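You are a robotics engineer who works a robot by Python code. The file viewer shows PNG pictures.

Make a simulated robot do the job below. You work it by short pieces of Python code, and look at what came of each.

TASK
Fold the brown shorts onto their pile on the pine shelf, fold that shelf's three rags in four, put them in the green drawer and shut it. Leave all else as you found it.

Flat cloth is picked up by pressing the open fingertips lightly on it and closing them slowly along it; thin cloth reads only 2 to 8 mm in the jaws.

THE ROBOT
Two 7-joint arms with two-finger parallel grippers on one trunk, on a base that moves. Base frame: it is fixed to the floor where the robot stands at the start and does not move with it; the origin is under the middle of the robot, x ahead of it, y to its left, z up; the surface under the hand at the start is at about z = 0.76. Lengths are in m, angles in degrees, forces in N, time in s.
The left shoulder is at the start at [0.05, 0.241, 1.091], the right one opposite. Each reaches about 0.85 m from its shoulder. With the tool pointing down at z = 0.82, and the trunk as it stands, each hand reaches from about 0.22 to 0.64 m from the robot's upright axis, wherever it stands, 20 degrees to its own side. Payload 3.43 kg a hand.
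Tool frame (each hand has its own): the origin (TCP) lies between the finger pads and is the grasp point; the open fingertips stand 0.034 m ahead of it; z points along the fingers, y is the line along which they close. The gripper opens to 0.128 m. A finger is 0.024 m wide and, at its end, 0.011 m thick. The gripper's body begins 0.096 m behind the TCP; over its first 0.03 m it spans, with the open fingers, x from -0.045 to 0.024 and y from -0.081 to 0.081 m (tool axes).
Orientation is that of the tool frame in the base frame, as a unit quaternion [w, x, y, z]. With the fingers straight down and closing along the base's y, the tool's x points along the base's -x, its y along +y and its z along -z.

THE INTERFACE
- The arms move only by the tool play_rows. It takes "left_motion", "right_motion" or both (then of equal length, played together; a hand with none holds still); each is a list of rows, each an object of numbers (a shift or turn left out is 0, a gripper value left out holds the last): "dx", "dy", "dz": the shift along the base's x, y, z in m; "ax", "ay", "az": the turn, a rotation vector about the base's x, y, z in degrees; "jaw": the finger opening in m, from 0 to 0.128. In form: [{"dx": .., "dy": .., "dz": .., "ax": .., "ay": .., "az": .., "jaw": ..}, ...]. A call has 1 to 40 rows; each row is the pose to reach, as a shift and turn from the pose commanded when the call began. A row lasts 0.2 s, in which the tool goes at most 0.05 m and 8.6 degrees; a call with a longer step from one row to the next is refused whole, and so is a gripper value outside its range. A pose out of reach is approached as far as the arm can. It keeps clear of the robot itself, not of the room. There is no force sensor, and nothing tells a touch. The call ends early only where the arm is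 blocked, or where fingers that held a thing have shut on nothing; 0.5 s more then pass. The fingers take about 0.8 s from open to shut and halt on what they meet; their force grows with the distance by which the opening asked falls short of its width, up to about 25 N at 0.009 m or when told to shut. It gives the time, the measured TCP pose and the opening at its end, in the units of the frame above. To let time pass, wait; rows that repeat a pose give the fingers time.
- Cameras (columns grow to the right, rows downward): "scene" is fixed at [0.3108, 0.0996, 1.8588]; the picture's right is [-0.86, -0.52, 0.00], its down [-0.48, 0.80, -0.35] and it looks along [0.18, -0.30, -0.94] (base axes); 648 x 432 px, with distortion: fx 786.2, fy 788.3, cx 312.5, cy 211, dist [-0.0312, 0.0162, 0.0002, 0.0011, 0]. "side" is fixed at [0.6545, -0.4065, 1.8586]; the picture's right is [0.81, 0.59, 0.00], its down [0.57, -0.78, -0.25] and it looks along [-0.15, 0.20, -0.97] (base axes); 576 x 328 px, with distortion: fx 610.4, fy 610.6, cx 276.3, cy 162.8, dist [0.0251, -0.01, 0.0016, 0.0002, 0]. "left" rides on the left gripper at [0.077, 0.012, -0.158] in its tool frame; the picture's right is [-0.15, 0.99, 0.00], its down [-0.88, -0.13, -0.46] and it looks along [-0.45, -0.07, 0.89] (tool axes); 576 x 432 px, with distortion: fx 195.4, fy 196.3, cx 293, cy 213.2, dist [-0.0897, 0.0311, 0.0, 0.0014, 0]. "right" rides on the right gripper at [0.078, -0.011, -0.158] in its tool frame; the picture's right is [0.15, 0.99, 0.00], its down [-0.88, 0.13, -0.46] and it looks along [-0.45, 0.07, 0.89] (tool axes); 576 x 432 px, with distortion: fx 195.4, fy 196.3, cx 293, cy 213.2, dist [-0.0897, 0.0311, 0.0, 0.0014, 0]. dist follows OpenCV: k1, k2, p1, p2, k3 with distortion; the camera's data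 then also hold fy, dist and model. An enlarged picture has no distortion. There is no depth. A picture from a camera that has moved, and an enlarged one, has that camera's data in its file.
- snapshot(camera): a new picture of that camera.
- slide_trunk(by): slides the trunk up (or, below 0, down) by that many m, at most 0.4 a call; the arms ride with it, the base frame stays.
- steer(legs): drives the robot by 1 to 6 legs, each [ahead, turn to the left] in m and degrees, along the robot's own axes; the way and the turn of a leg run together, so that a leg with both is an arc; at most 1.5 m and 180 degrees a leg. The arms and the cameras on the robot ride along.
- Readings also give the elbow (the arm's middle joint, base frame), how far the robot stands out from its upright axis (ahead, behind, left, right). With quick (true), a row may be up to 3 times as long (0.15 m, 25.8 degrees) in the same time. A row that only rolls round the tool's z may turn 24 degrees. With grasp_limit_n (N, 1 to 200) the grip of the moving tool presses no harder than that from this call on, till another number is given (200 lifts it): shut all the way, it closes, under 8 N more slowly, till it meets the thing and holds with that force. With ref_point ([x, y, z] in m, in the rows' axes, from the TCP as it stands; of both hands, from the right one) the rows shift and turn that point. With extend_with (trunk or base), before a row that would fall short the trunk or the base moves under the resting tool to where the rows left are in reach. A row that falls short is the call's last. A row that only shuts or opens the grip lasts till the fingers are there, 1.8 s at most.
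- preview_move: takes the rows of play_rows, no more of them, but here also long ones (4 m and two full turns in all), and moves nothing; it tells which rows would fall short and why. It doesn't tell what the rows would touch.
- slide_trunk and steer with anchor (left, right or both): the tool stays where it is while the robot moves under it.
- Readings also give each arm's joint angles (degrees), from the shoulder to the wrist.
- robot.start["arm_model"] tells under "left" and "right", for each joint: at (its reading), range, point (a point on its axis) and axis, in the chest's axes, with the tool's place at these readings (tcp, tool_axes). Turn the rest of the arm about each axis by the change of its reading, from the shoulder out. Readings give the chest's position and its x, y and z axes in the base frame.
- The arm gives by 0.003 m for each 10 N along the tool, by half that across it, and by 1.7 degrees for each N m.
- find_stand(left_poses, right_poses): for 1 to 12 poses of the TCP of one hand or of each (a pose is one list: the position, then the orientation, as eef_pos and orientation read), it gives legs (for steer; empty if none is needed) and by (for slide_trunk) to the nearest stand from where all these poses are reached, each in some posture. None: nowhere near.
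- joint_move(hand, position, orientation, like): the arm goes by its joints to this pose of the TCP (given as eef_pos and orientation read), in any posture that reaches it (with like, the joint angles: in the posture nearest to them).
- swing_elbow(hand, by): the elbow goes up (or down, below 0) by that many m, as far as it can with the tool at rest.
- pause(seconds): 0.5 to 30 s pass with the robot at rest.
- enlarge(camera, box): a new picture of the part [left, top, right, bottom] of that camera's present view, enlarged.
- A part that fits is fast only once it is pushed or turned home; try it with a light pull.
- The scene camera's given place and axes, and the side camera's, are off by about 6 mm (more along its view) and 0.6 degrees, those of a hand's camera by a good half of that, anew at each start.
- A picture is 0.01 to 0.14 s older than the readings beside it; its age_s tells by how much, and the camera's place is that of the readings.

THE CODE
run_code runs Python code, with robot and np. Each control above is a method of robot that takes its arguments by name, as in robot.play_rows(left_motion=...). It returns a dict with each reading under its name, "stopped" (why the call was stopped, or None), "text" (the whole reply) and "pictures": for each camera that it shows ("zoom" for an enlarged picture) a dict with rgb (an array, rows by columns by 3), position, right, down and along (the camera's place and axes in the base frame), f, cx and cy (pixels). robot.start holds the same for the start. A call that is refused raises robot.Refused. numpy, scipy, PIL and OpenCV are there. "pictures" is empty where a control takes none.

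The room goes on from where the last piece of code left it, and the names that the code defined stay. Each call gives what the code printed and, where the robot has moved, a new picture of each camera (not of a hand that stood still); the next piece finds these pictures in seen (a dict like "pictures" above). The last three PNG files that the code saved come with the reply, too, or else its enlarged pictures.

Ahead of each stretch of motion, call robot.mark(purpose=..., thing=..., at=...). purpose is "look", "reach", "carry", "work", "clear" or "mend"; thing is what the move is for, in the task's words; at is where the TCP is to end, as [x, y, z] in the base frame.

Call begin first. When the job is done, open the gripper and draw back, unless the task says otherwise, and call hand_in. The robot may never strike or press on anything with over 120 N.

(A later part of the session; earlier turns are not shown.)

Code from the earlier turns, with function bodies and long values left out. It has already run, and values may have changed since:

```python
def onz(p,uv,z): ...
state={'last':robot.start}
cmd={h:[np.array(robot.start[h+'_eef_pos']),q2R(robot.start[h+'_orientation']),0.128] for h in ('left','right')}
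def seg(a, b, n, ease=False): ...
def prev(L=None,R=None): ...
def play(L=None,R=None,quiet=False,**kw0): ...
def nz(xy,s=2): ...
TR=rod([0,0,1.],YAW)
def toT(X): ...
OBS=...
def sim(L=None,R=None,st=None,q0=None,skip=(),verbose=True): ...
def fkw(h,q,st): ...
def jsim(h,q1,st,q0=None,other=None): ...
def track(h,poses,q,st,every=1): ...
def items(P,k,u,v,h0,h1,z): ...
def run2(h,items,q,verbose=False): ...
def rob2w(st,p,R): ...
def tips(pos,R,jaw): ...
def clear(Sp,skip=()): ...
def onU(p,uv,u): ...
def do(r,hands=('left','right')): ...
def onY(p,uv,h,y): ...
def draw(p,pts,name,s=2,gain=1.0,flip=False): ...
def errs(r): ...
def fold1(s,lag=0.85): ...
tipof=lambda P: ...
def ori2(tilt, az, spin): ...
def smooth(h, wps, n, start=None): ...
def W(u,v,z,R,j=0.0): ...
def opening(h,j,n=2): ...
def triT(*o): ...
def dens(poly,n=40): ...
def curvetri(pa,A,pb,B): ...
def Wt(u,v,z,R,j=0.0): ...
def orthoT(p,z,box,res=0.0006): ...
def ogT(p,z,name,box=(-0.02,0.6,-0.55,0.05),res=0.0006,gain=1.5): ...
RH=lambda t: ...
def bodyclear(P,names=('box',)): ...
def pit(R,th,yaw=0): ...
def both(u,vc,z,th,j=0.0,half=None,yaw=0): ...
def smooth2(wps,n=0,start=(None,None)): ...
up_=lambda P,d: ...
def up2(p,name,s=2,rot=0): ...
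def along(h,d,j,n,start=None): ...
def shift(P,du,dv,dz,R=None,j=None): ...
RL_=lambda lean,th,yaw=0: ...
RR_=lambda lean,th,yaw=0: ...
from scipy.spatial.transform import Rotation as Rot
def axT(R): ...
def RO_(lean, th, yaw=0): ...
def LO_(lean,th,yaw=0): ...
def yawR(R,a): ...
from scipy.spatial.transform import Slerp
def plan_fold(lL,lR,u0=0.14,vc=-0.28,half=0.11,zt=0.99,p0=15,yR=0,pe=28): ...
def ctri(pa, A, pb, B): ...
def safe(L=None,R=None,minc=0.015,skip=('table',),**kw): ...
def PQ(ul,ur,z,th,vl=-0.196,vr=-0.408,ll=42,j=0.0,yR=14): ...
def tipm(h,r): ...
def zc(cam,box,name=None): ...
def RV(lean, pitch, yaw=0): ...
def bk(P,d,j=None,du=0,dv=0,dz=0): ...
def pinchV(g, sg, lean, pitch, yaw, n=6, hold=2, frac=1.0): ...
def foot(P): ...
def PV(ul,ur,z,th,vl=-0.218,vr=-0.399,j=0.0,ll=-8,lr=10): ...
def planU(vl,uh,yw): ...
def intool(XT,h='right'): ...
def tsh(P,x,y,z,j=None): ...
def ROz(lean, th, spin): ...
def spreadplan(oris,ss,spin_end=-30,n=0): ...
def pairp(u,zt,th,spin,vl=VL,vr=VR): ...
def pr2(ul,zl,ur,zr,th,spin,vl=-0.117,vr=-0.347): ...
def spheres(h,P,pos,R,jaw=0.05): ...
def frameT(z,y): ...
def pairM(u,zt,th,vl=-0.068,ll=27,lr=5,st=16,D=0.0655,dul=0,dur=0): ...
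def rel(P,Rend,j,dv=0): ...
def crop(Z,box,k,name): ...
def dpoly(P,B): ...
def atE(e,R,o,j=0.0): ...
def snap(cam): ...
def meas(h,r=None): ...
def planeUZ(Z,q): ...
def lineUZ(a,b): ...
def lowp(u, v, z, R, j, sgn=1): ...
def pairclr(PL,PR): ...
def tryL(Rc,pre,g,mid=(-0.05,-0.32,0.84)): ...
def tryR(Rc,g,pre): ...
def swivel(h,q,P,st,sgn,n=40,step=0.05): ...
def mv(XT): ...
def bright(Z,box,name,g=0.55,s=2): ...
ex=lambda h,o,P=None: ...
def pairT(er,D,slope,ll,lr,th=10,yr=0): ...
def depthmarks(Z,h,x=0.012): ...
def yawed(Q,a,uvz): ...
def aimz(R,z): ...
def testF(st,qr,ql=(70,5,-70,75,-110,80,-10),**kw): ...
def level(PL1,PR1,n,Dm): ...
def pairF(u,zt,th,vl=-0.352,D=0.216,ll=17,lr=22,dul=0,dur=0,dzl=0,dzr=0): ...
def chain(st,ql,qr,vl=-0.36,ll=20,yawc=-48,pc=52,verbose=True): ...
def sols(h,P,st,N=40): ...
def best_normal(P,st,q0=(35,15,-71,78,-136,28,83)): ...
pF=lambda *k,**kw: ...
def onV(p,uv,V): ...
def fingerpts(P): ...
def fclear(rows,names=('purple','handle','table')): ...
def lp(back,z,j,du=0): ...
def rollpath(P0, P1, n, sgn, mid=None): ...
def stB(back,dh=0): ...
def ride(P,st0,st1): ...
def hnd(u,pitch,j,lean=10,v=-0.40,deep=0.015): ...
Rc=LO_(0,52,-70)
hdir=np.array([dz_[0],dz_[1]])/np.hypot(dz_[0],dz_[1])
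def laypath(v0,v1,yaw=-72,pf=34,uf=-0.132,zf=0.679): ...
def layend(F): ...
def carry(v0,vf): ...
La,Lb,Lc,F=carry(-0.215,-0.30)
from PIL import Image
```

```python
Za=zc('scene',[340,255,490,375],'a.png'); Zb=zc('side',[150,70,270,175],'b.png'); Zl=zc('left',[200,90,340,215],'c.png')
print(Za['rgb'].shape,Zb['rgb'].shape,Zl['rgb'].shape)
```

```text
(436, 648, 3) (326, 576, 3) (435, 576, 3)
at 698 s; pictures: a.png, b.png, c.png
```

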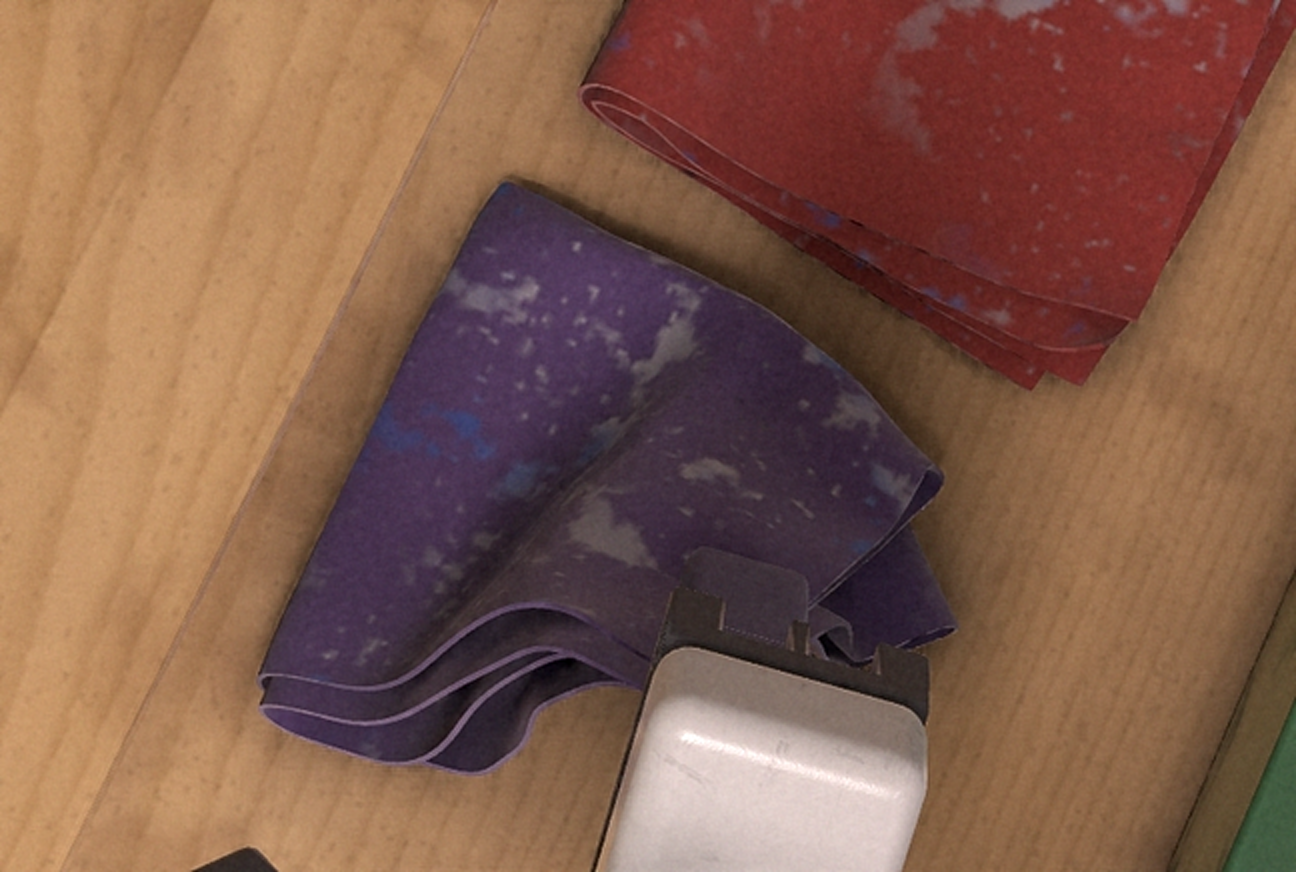

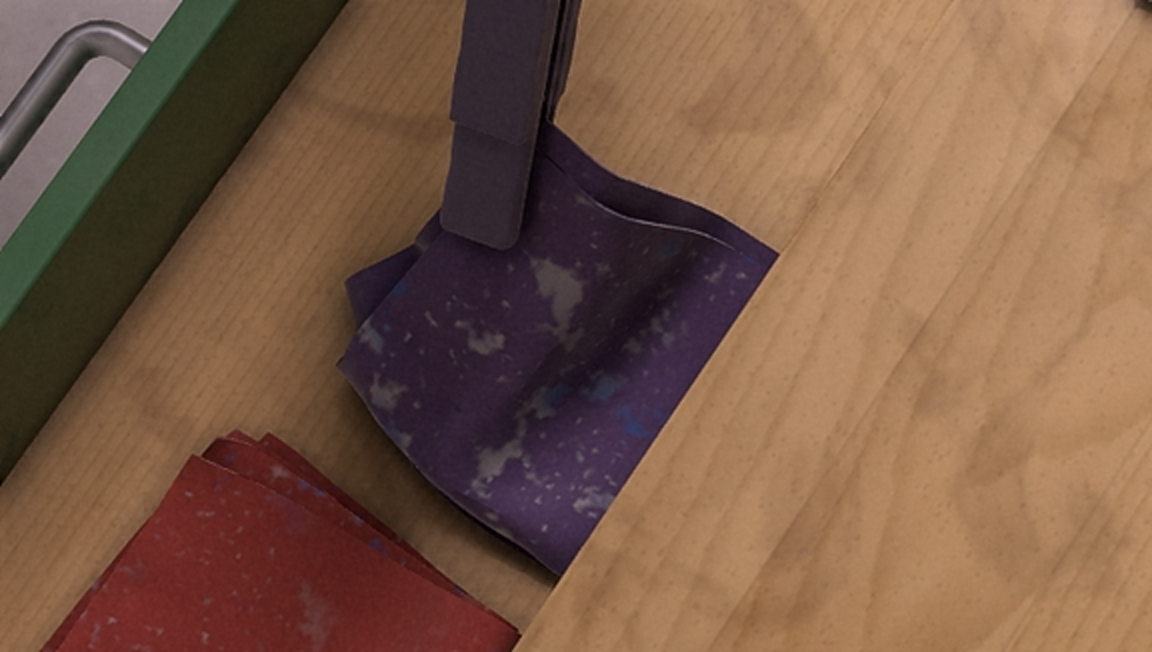

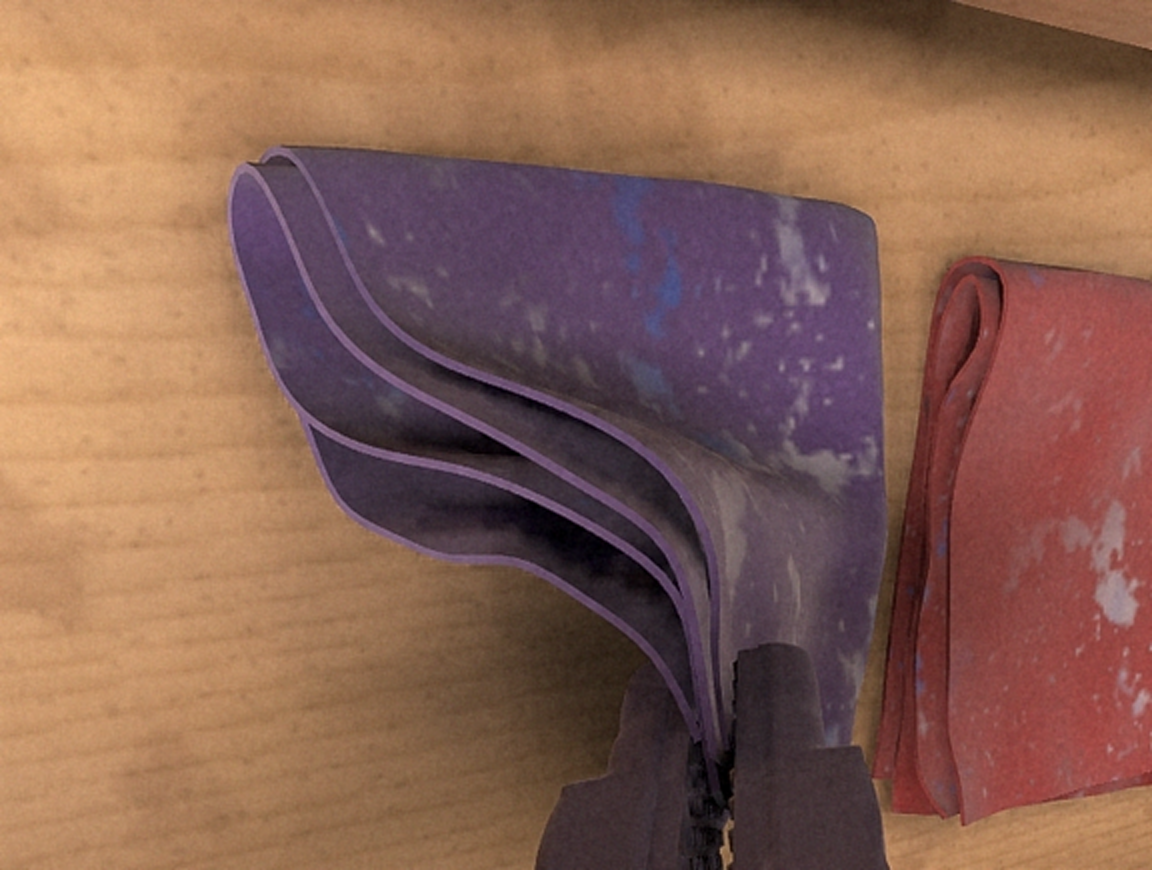

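```python
print(triT((Za,nz((940,478))),(Zb,nz((340,368)))))
print(triT((Za,nz((955,630))),(Zb,nz((346,282)))))
print(triT((Za,nz((262,700))),(Zl,nz((240,168)))))
print(triT((Za,nz((508,182))),(Zl,nz((872,215)))))
print('red left-front', toT(onz(Za,nz((1035,388)),0.663)), toT(onz(Za,nz((583,95)),0.675)))
print(toT(tipof(cmd['left'])), toT(tipof(F)))
print([toT(tipof(x)).round(3) for x in Lc])
print(hdir, Rc.apply([0,0,1]))
```

```text
(array([-0.1234, -0.3671,  0.6689]), array([0.0003, 0.0003]))
(array([-0.1397, -0.3404,  0.6646]), array([0.0009, 0.0009]))
(array([-0.0132, -0.2594,  0.6659]), array([0.0033, 0.0033]))
(array([-0.0113, -0.3863,  0.6606]), array([0.0038, 0.0038]))
red left-front [-0.1339 -0.3955  0.663 ] [-0.0217 -0.4075  0.675 ]
[-0.094 -0.31   0.713] [-0.124 -0.3    0.677]
[array([-0.101, -0.308,  0.706]), array([-0.107, -0.306,  0.7  ]), array([-0.113, -0.304,  0.692]), array([-0.119, -0.302,  0.685]), array([-0.124, -0.3  ,  0.677])]
[ 0.3428 -0.9394] [ 0.3243 -0.7182 -0.6157]
at 698 s; pictures: none, as the robot has not moved
```

```python
wp=[W(-0.114,-0.294,0.702,LO_(0,37,-79)),W(-0.126,-0.268,0.694,LO_(0,36,-80))]
Ld=smooth('left',wp,7)
q=safe(L=Ld,minc=0.012,skip=('table','dfloor'))
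F=W(-0.130,-0.264,0.678,LO_(0,38,-80))
sim(L=Ld+seg(wp[-1],F,3)+layend(F))
print(fclear(Ld+seg(wp[-1],F,3)+layend(F),('dfloor','dfront','dleft')))
```

```text
{'l.dfront': (0.037, 6), 'l.dfloor': (0.026, 6)} n 7
  q {'left': array([  60.,   25., -112.,   87., -126.,   22.,   99.]), 'right': array([  67.,   44.,  -63.,   69., -112.,   80.,   12.])}
{'l.dfront': (0.02, 9), 'l.dleft': (0.025, 13), 'l.dfloor': (0.008, 10)} n 16
  q {'left': array([  69.,   41., -119.,  100., -120.,   15.,   93.]), 'right': array([  67.,   44.,  -63.,   69., -112.,   80.,   12.])}
{'dfloor': (0.0075, 10), 'dfront': (0.0372, 13), 'dleft': (0.0711, 15)}
at 698 s; pictures: none, as the robot has not moved
```

```python
robot.mark(purpose='carry',thing='purple rag',at=[float(x) for x in F[0]])
r=play(L=Ld)
Za=zc('scene',[340,270,490,390],'a.png'); Zb=zc('side',[150,55,270,160],'b.png'); Zl=zc('left',[200,100,360,235],'c.png')
```

```text
t 699.6 stopped None base [-0.1752, -0.081, -3.8] chest [-0.1762, -0.0813, 1.232] out [0.67, 0.28, 0.43, 0.51]
  left [0.2401, -0.1197, 0.7236] z_t [ 0.14 -0.57 -0.81] gap 0.0046 elbow [0.144, 0.256, 1.083] q [60.3, 25.7, -111.2, 87.1, -125.7, 21.5, 98.4]
  right [0.4169, -0.4687, 0.9353] z_t [ 0.25  0.02 -0.97] gap 0.029 elbow [0.065, -0.541, 1.15] q [67.5, 43.6, -63.1, 68.7, -112.1, 79.5, 12.5]
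at 700 s; pictures: scene, left, side, a.png, b.png, c.png
```

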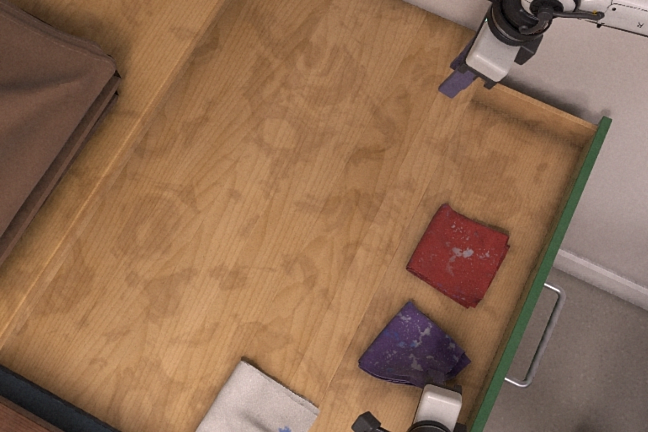

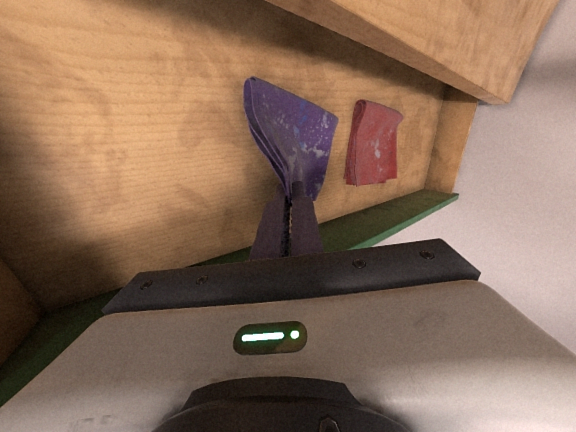

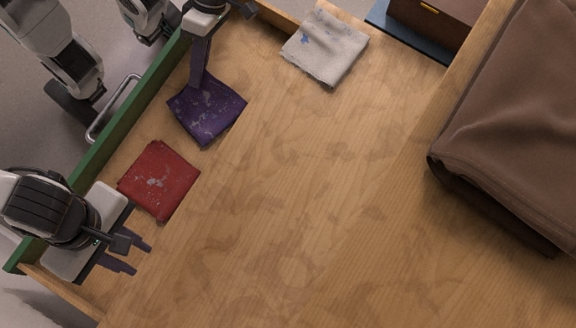

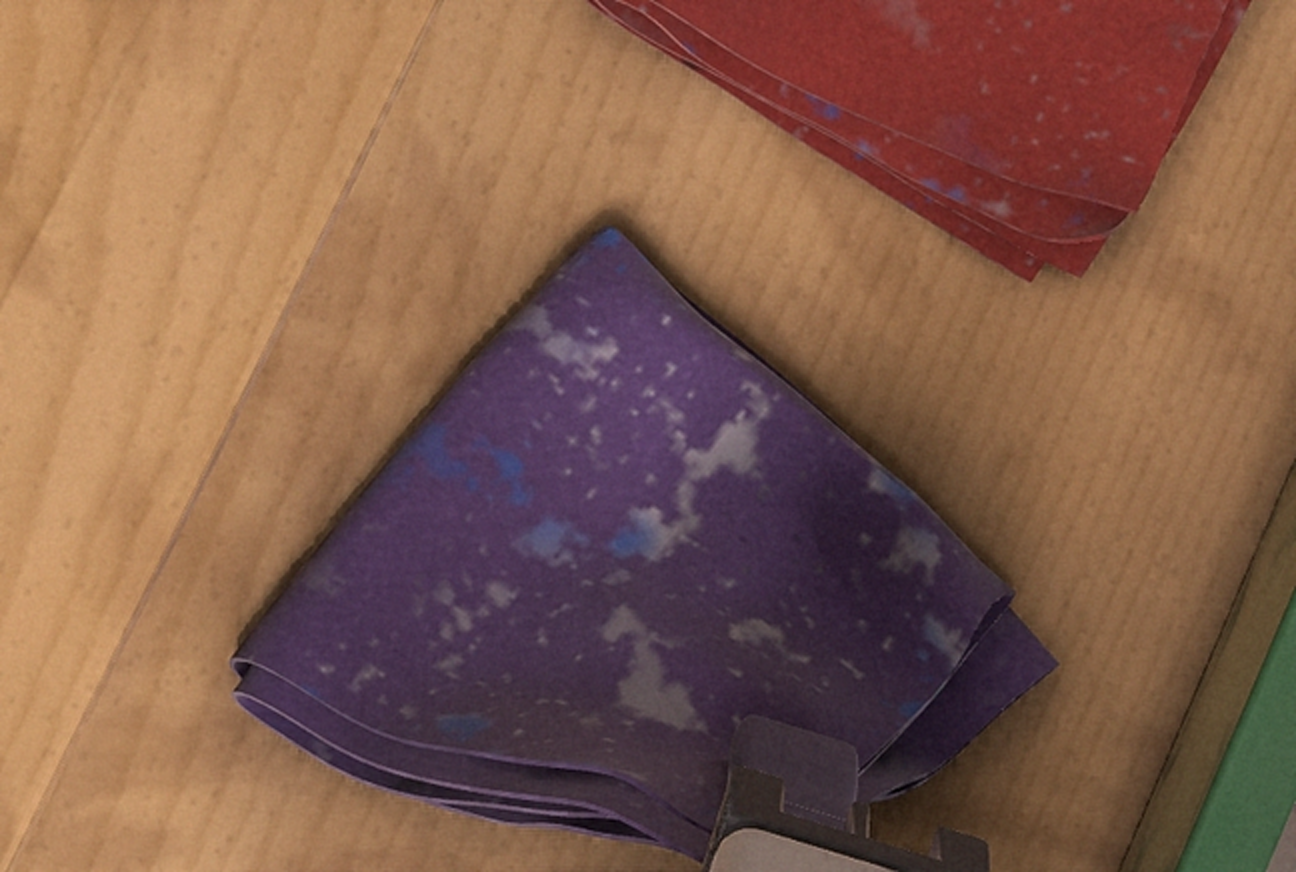

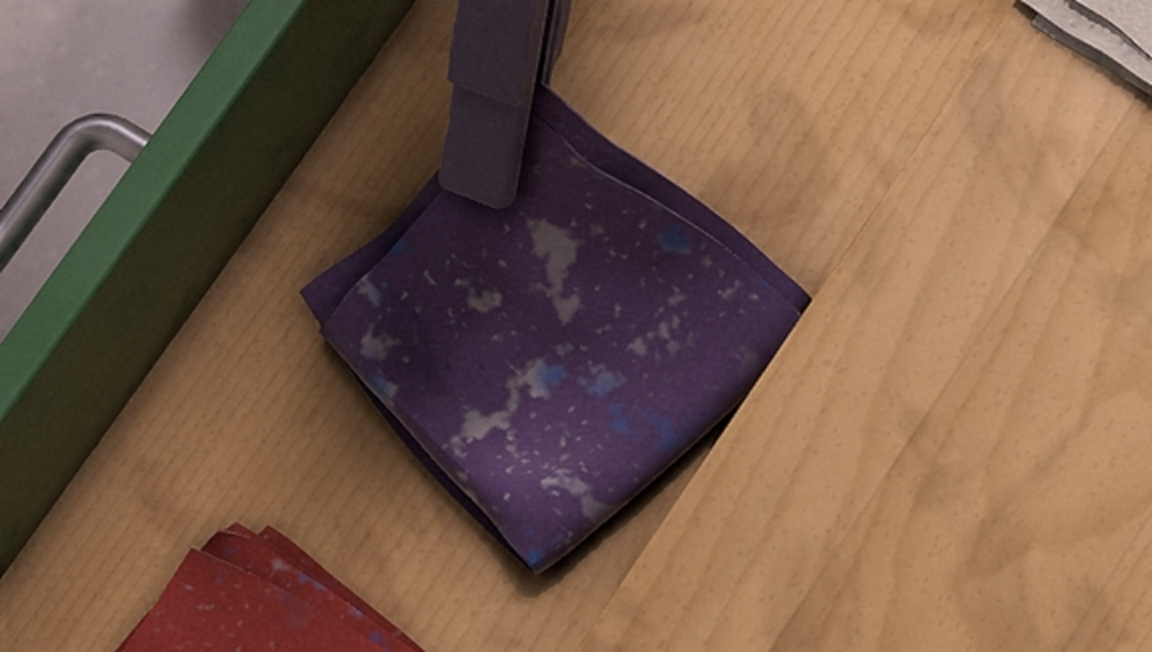

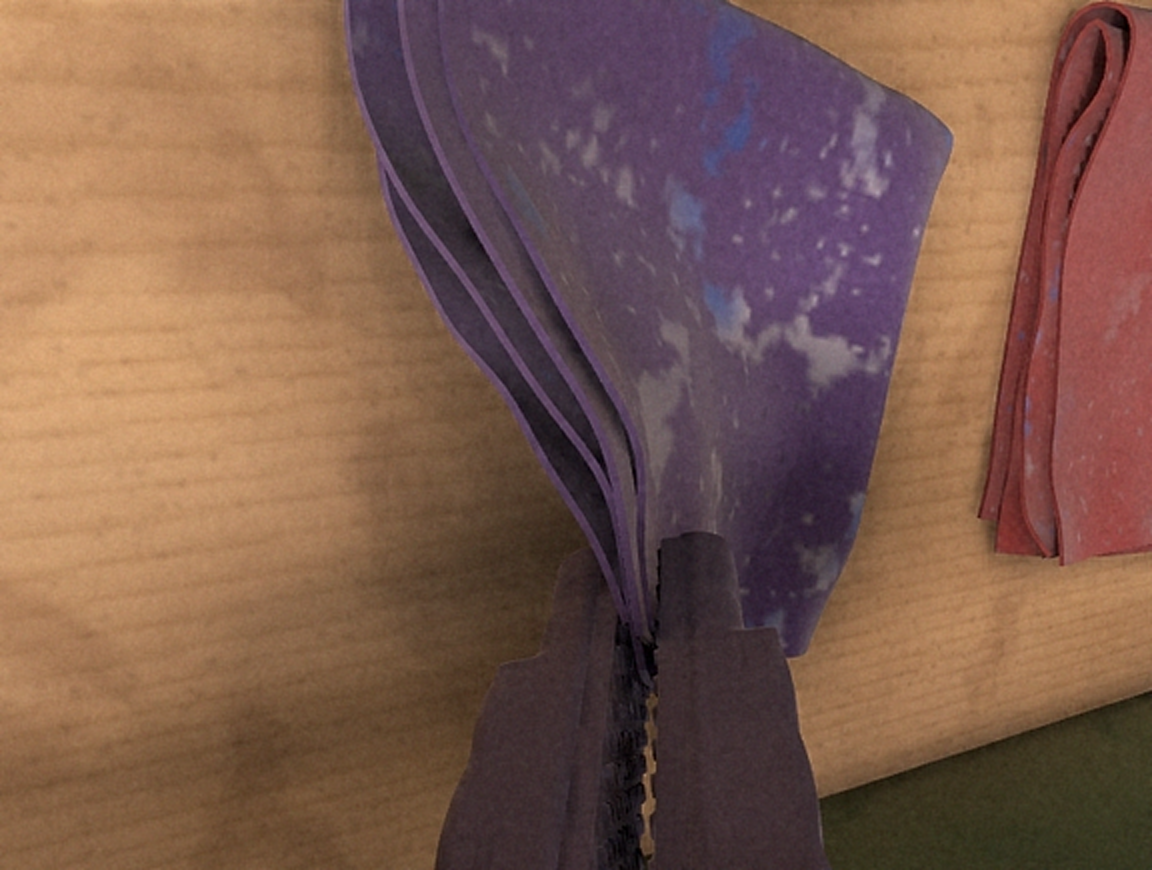

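```python
F=W(-0.126,-0.258,0.678,LO_(0,38,-80))
Le=seg(cmd['left'],F,3); Lr=layend(F)
safe(L=Le+Lr,minc=0.012,skip=('table','dfloor'))
print(fclear(Le+Lr,('dfloor','dfront','dleft')))
r=play(L=Le,quiet=True)
assert not state['bad']
robot.mark(purpose='clear',thing='purple rag',at=[float(x) for x in Lr[-1][0]])
r=play(L=Lr)
Za=zc('scene',[340,270,490,390],'a.png'); Zb=zc('side',[150,55,270,160],'b.png'); Zl=zc('left',[200,60,400,235],'c.png')
```

```text
{'l.dfront': (0.023, 2), 'l.dleft': (0.023, 6), 'l.dfloor': (0.008, 3)} n 9
  q {'left': array([  71.,   41., -121.,  100., -117.,   14.,   90.]), 'right': array([  68.,   44.,  -63.,   69., -112.,   80.,   12.])}
{'dfloor': (0.0075, 3), 'dfront': (0.0412, 6), 'dleft': (0.0663, 8)}
t 702.5 stopped None base [-0.1752, -0.081, -3.8] chest [-0.1762, -0.0813, 1.2316] out [0.67, 0.28, 0.51, 0.51]
  left [0.2387, -0.0264, 0.7645] z_t [ 0.15 -0.6  -0.79] gap 0.0283 elbow [0.13, 0.333, 1.144] q [71.2, 41.7, -121.1, 100.1, -116.7, 13.8, 90.1]
  right [0.4169, -0.4687, 0.9353] z_t [ 0.25  0.02 -0.97] gap 0.029 elbow [0.065, -0.541, 1.149] q [67.5, 43.6, -63.1, 68.8, -112.1, 79.6, 12.5]
at 702 s; pictures: scene, left, side, a.png, b.png, c.png
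```

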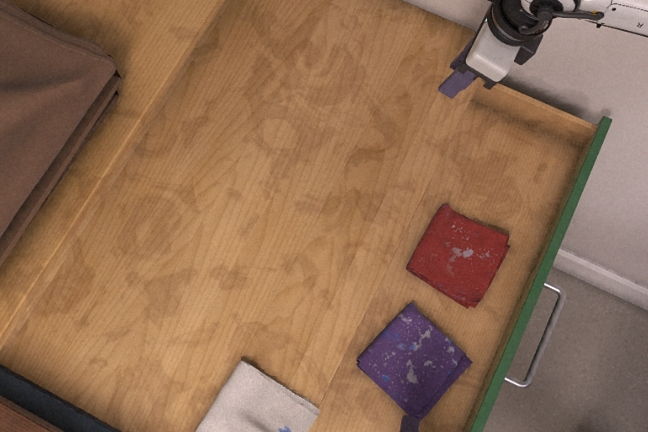

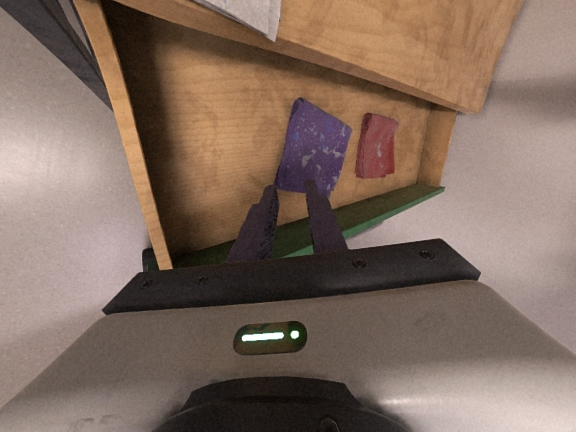

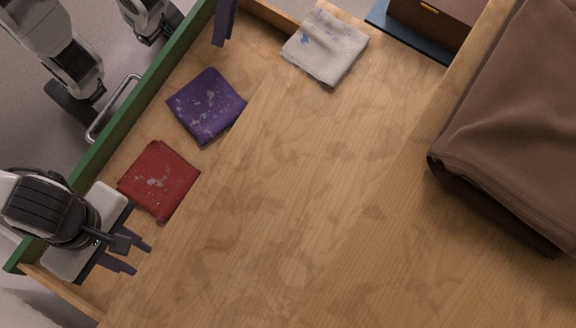

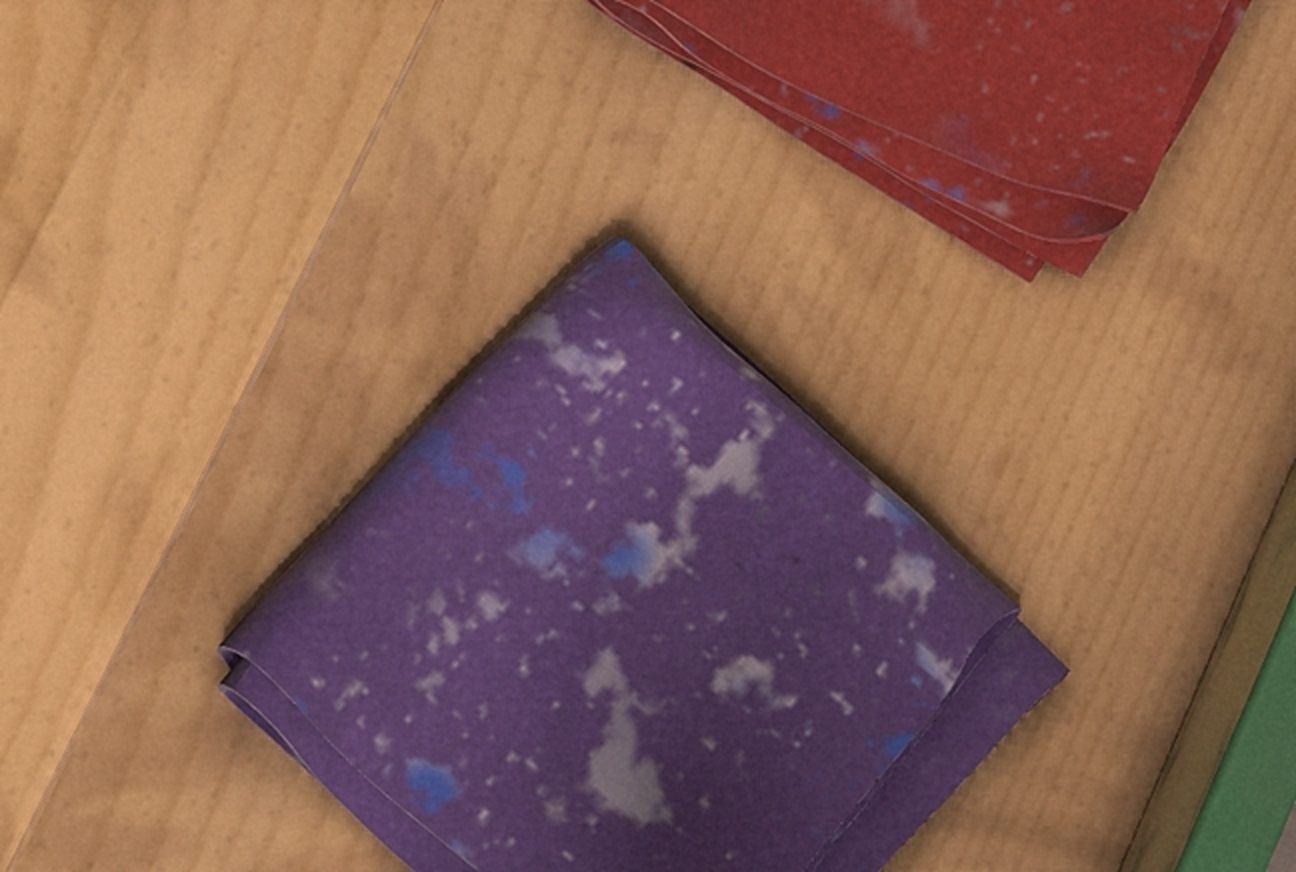

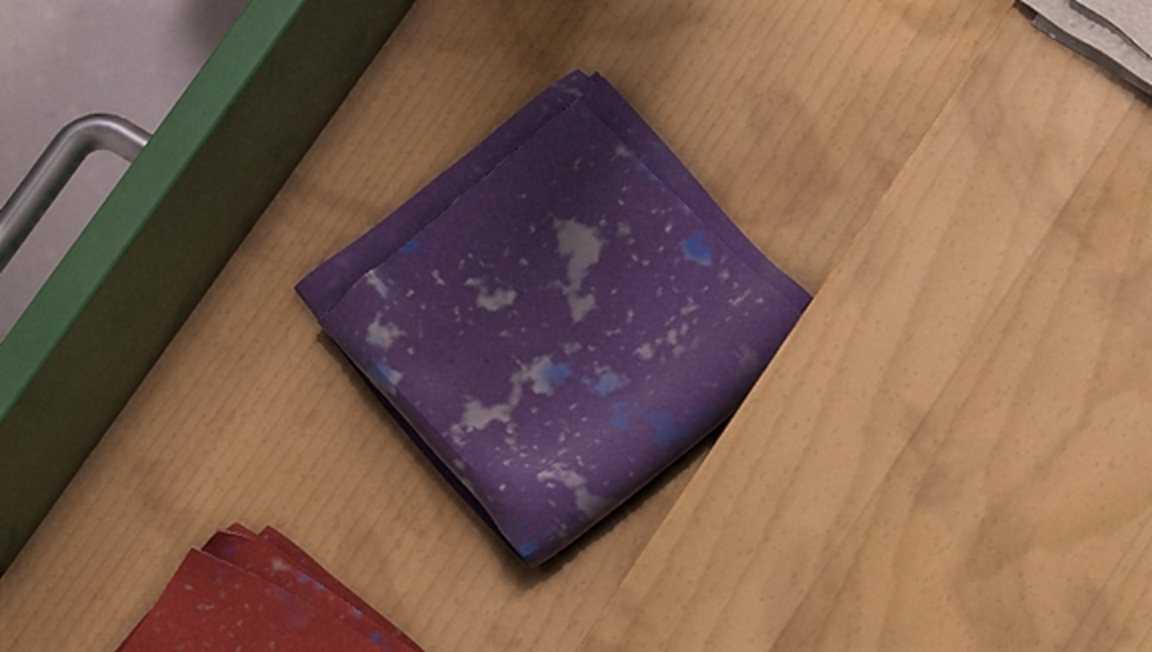

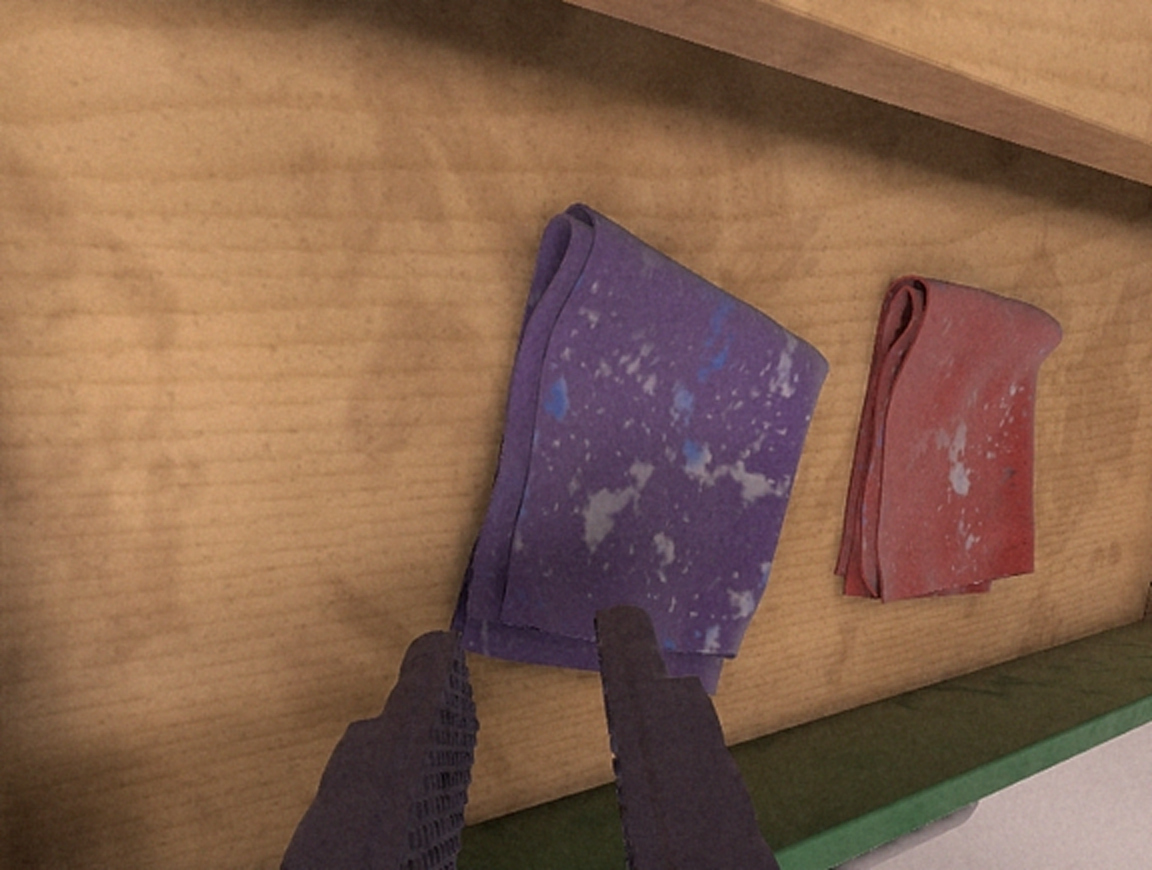

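```python
print('purple lf',toT(onz(Zb,nz((590,70))if False else nz((590,70)),0.665)),'lb',toT(onz(Za,nz((222,688)),0.665)),'rb',toT(onz(Za,nz((622,238)),0.675)),'rf',toT(onz(Za,nz((1068,670)),0.665)))
Zb=zc('side',[265,0,385,100],'b.png'); Za=zc('scene',[190,345,330,432],'a.png'); Zl=zc('left',[130,0,330,100],'c.png')
```

```text
purple lf [-0.1319 -0.2067  0.665 ] lb [-0.0171 -0.2396  0.665 ] rb [-0.0519 -0.361   0.675 ] rf [-0.1721 -0.3218  0.665 ]
at 702 s; pictures: b.png, a.png, c.png
```

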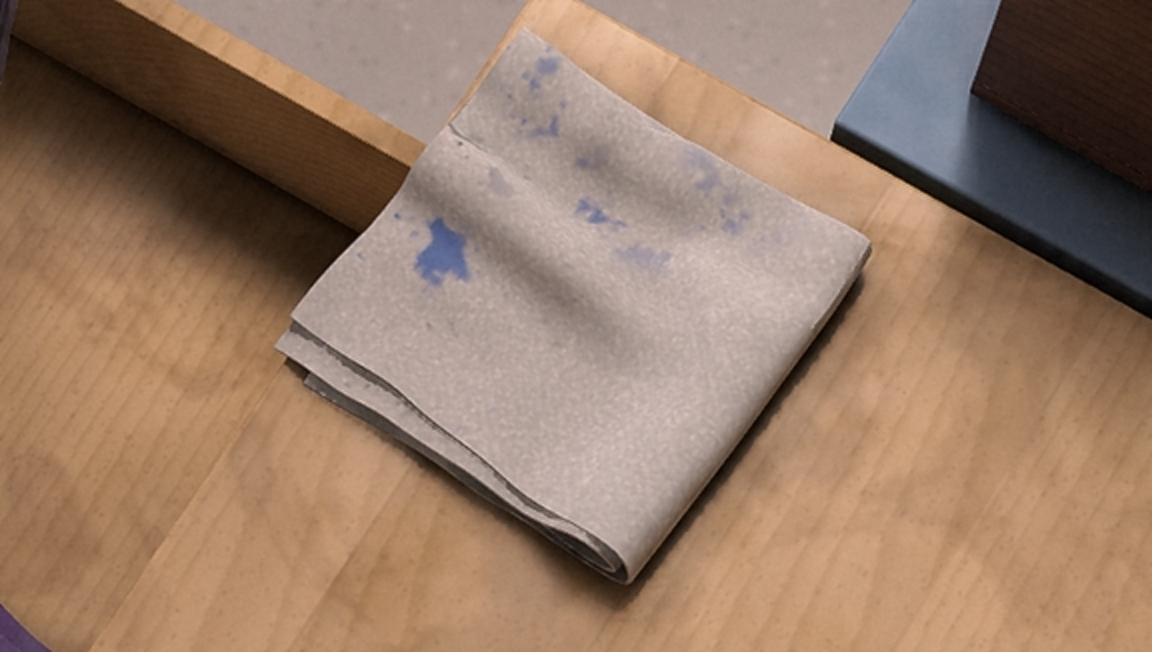

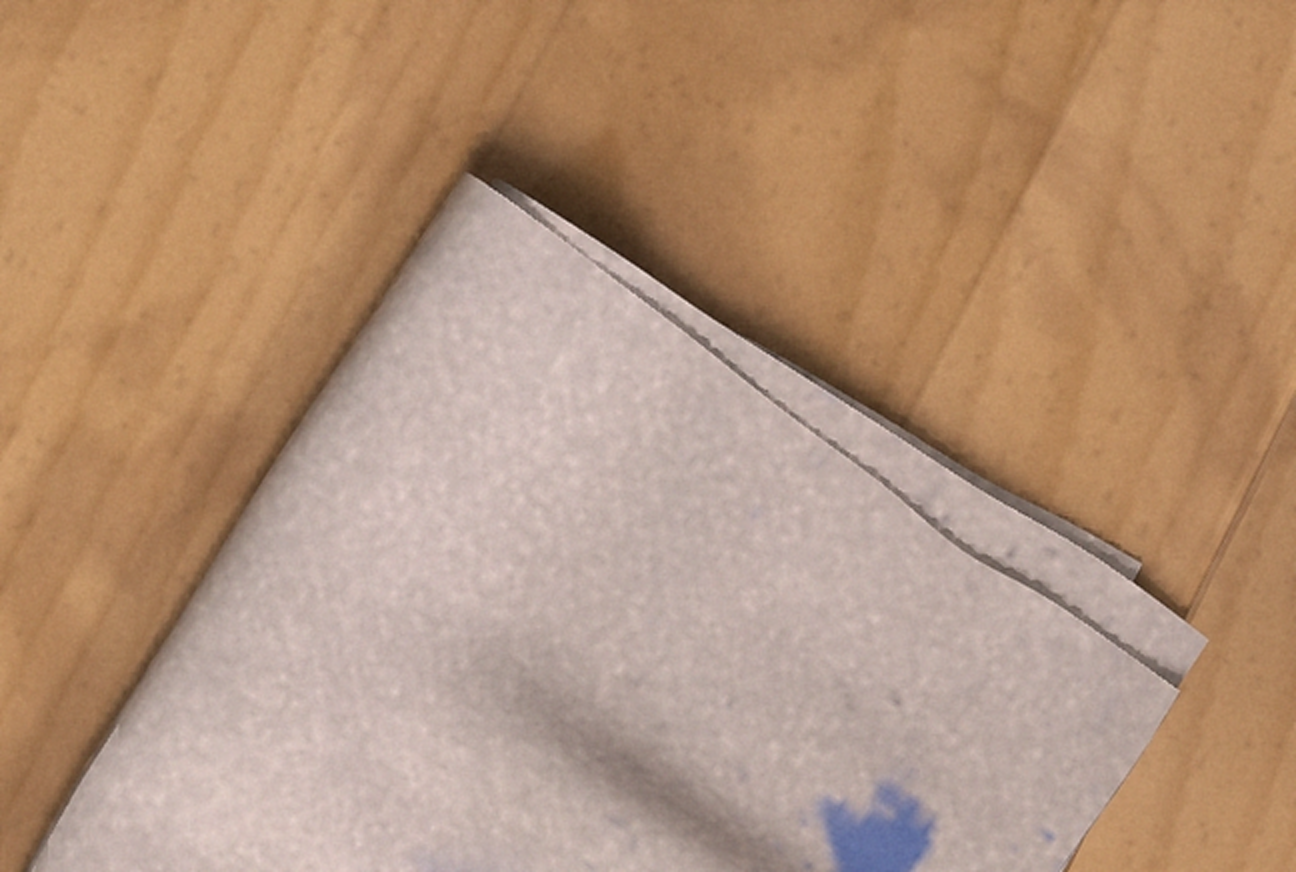

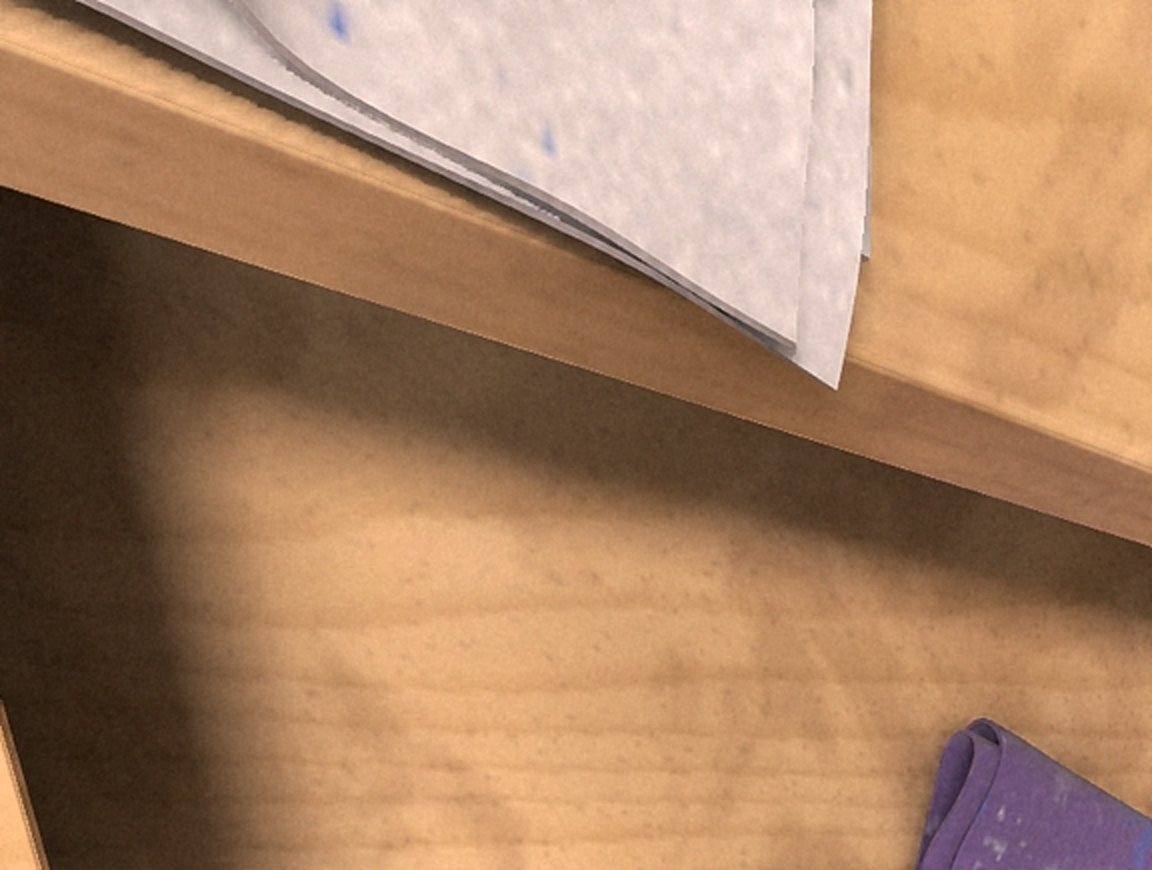

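```python
print('2nd layer corner',triT((Za,nz((1207,641))),(Zb,nz((275,347)))),'top',triT((Za,nz((1178,688))),(Zb,nz((292,316)))),'low',triT((Za,nz((1140,562))),(Zb,nz((305,385)))))
print('spine r',triT((Za,nz((468,173))),(Zb,nz((628,582)))))
print('lf',toT(onz(Zb,nz((526,28)),0.785)),'lb',toT(onz(Zb,nz((870,242)),0.785)),'ridge',toT(onz(Zb,nz((452,125)),0.79)),toT(onz(Zb,nz((660,300)),0.78)))
OBS['purple']=([-0.175,-0.365,0.66],[-0.012,-0.205,0.686])
Mir=TR@np.diag([1,-1,1.])@TR.T; Dm=np.diag([1,-1,1.])
def mirR(R): return Rot.from_matrix(Mir@R.as_matrix()@Dm)
print((mirR(LO_(0,52,-70))*RO_(0,52,70).inv()).magnitude(),(mirR(LO_(0,52,-70))*RO_(0,52,-70).inv()).magnitude())
Rp=RV(0,7,0)
wp=[W(-0.07,-0.135,0.80,Slerp([0,1],Rot.concatenate([cmd['left'][1],Rp]))(0.4),0.036),W(0.03,-0.105,0.825,Slerp([0,1],Rot.concatenate([cmd['left'][1],Rp]))(0.85),0.044),W(0.068,-0.098,0.80,Rp,0.044)]
L1=smooth('left',wp,None)
q=sim(L=L1+[W(0.068,-0.098,0.77,Rp,0.044),W(0.035,-0.13,0.77,Rp,0.044)])
print(len(L1), prev(L=L1)['text'] if False else '')
```

```text
2nd layer corner (array([-0.003 , -0.1452,  0.7651]), array([0.0006, 0.0006])) top (array([-0.0024, -0.1367,  0.7718]), array([0.0006, 0.0006])) low (array([ 0.011 , -0.1509,  0.765 ]), array([0.0005, 0.0005]))
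spine r (array([ 0.1252, -0.1559,  0.7712]), array([0.0007, 0.0007]))
lf [ 0.0103 -0.0262  0.785 ] lb [ 0.1322 -0.0323  0.785 ] ridge [ 0.0093 -0.0673  0.79  ] [ 0.0884 -0.0786  0.78  ]
5.783579515780911e-16 2.443460952792061
{'l.white': (-0.012, 7)} n 9
  q {'left': array([  88.,   14., -127.,   67.,  -83.,   51.,   62.]), 'right': array([  68.,   44.,  -63.,   69., -112.,   80.,   12.])}
7 
at 702 s; pictures: none, as the robot has not moved
```

```python
print(fclear(L1,('white','table','dleft')))
Rcr=RO_(0,52,70); hdr=np.array([hdir[0],-hdir[1]])
vcr=-0.18+0.04
def lpr(back,z,j,du=0): return lowp(-0.012-back*hdr[0]+du,vcr-back*hdr[1],z,Rcr,j)
pre=lpr(0.06,0.74,0.10,-0.045)
print(toT(tipof(pre)))
sl=Slerp([0,1],Rot.concatenate([cmd['right'][1],Rcr]))
R1=smooth('right',[W(-0.05,-0.42,0.89,sl(0.55),0.06),pre],None)
R2=[lpr(0.025,0.702,0.105,-0.028),lpr(0.012,0.701,0.11,-0.004),lpr(0,0.701,0.11,-0.0005)]
rise=[(0.708,.104,-.002),(0.716,.096,-.004),(0.724,.087,-.0065),(0.732,.077,-.008),(0.740,.066,-.0085),(0.747,.056,-.008),(0.754,.046,-.007),(0.759,.038,-.005),(0.762,.032,-.003)]
R3=[lpr(0,*x) for x in rise]
q,_=sim(R=R1); q,_=sim(R=R1+R2+R3)
print(fclear(R1+R2+R3,('purple','table','dleft','red')))
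def carryR(v0,vf,yw=79,start=None):
    a=[W(-0.025,v0+0.008,0.80,RO_(0,50,71)),W(-0.062,v0+(vf+0.035-v0)*0.6,0.825,RO_(0,46,75)),W(-0.098,vf+0.035,0.803,RO_(0,42,yw))]
    b=[W(-0.07,vf+0.052,0.768,RO_(0,42,yw)),W(-0.075,vf+0.03,0.737,RO_(0,40,yw)),W(-0.094,vf+0.01,0.713,RO_(0,38,yw))]
    F=W(-0.124,vf,0.677,RO_(0,41,yw)); c=[W(-0.112,vf+0.004,0.694,RO_(0,39,yw)),F]
    La=smooth('right',a,11,start=start); Lb=smooth('right',b,9,start=a[-1]); Lc=smooth('right',c,5,start=b[-1])
    return La,Lb,Lc,F
Ra,Rb,Rcc,FR=carryR(vcr,-0.165,start=R3[-1])
q,_=sim(R=R1+R2+R3+Ra+Rb+Rcc)
p=prev(R=R1+R2+R3+Ra+Rb+Rcc)
```

```text
{'white': (0.0015, 6), 'table': (0.0385, 6), 'dleft': (0.0751, 0)}
[-0.067  -0.1674  0.7794]
{'r.purple': (0.045, 12), 'pair': (0.024, 12)} n 13
  q {'left': array([  71.,   42., -121.,  100., -117.,   14.,   90.]), 'right': array([  34.,   23.,  -62.,   83., -104.,   41.,   43.])}
{'r.table': (0.025, 15), 'r.white': (-0.009, 15), 'r.dfloor': (0.03, 15), 'r.purple': (0.023, 13), 'pair': (0.024, 12)} n 25
  q {'left': array([  71.,   42., -121.,  100., -117.,   14.,   90.]), 'right': array([ 40.,  11., -62.,  65., -99.,  42.,  35.])}
{'purple': (0.0255, 13), 'table': (0.0051, 24), 'dleft': (0.0633, 15), 'red': (0.1395, 8)}
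{'r.table': (0.025, 15), 'r.white': (-0.009, 15), 'r.dfront': (0.018, 49), 'r.dfloor': (0.008, 49), 'r.purple': (0.016, 49), 'pair': (-0.01, 45)} n 50
  q {'left': array([  71.,   42., -121.,  100., -117.,   14.,   90.]), 'right': array([  34.,   18.,  -71.,   73., -107.,   42.,   37.])}
every row is in reach
at 702 s; pictures: scene, side
```

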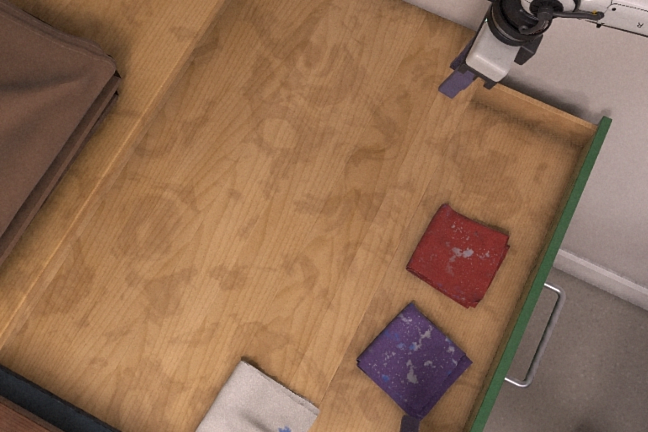

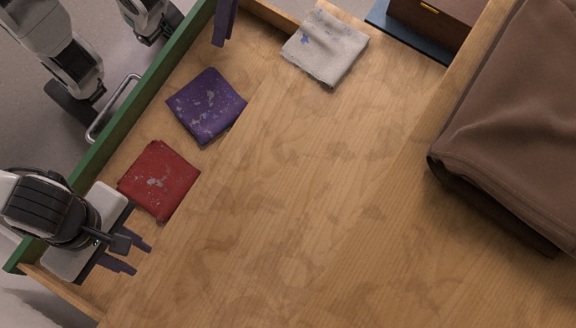

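```python
sl=Slerp([0,1],Rot.concatenate([cmd['left'][1],Rp]))
wp=[W(-0.07,-0.135,0.805,sl(0.4),0.036),W(0.025,-0.10,0.83,sl(0.85),0.048),W(0.070,-0.089,0.805,Rp,0.05)]
L1=smooth('left',wp,9)+[W(0.070,-0.089,z,Rp,0.05) for z in (0.788,0.776,0.769,0.766,0.766)]
safe(L=L1,skip=('table','white'))
robot.mark(purpose='reach',thing='white rag',at=[float(x) for x in L1[-1][0]])
r=play(L=L1); print(meas('left'))
Zb=zc('side',[265,0,385,100],'b.png'); Za=zc('scene',[190,345,330,432],'a.png'); Zl=zc('left',[190,110,390,260],'c.png')
```

```text
{'l.white': (-0.012, 10)} n 14
  q {'left': array([  85.,   17., -125.,   59.,  -81.,   52.,   51.]), 'right': array([  68.,   44.,  -63.,   69., -112.,   80.,   12.])}
t 705.3 stopped None base [-0.1752, -0.081, -3.8] chest [-0.1762, -0.0813, 1.2323] out [0.67, 0.28, 0.4, 0.51]
  left [0.4228, 0.0537, 0.8015] z_t [ 0.12  0.01 -0.99] gap 0.0504 elbow [0.192, 0.215, 1.188] q [83.4, 18.1, -120.8, 59.1, -84.1, 54.1, 51.1]
  right [0.417, -0.4687, 0.9352] z_t [ 0.25  0.02 -0.97] gap 0.029 elbow [0.065, -0.541, 1.15] q [67.4, 43.6, -63.1, 68.7, -112.2, 79.5, 12.5]
[ 0.0005 -0.0005  0.0018]
at 705 s; pictures: scene, left, side, b.png, a.png, c.png
```

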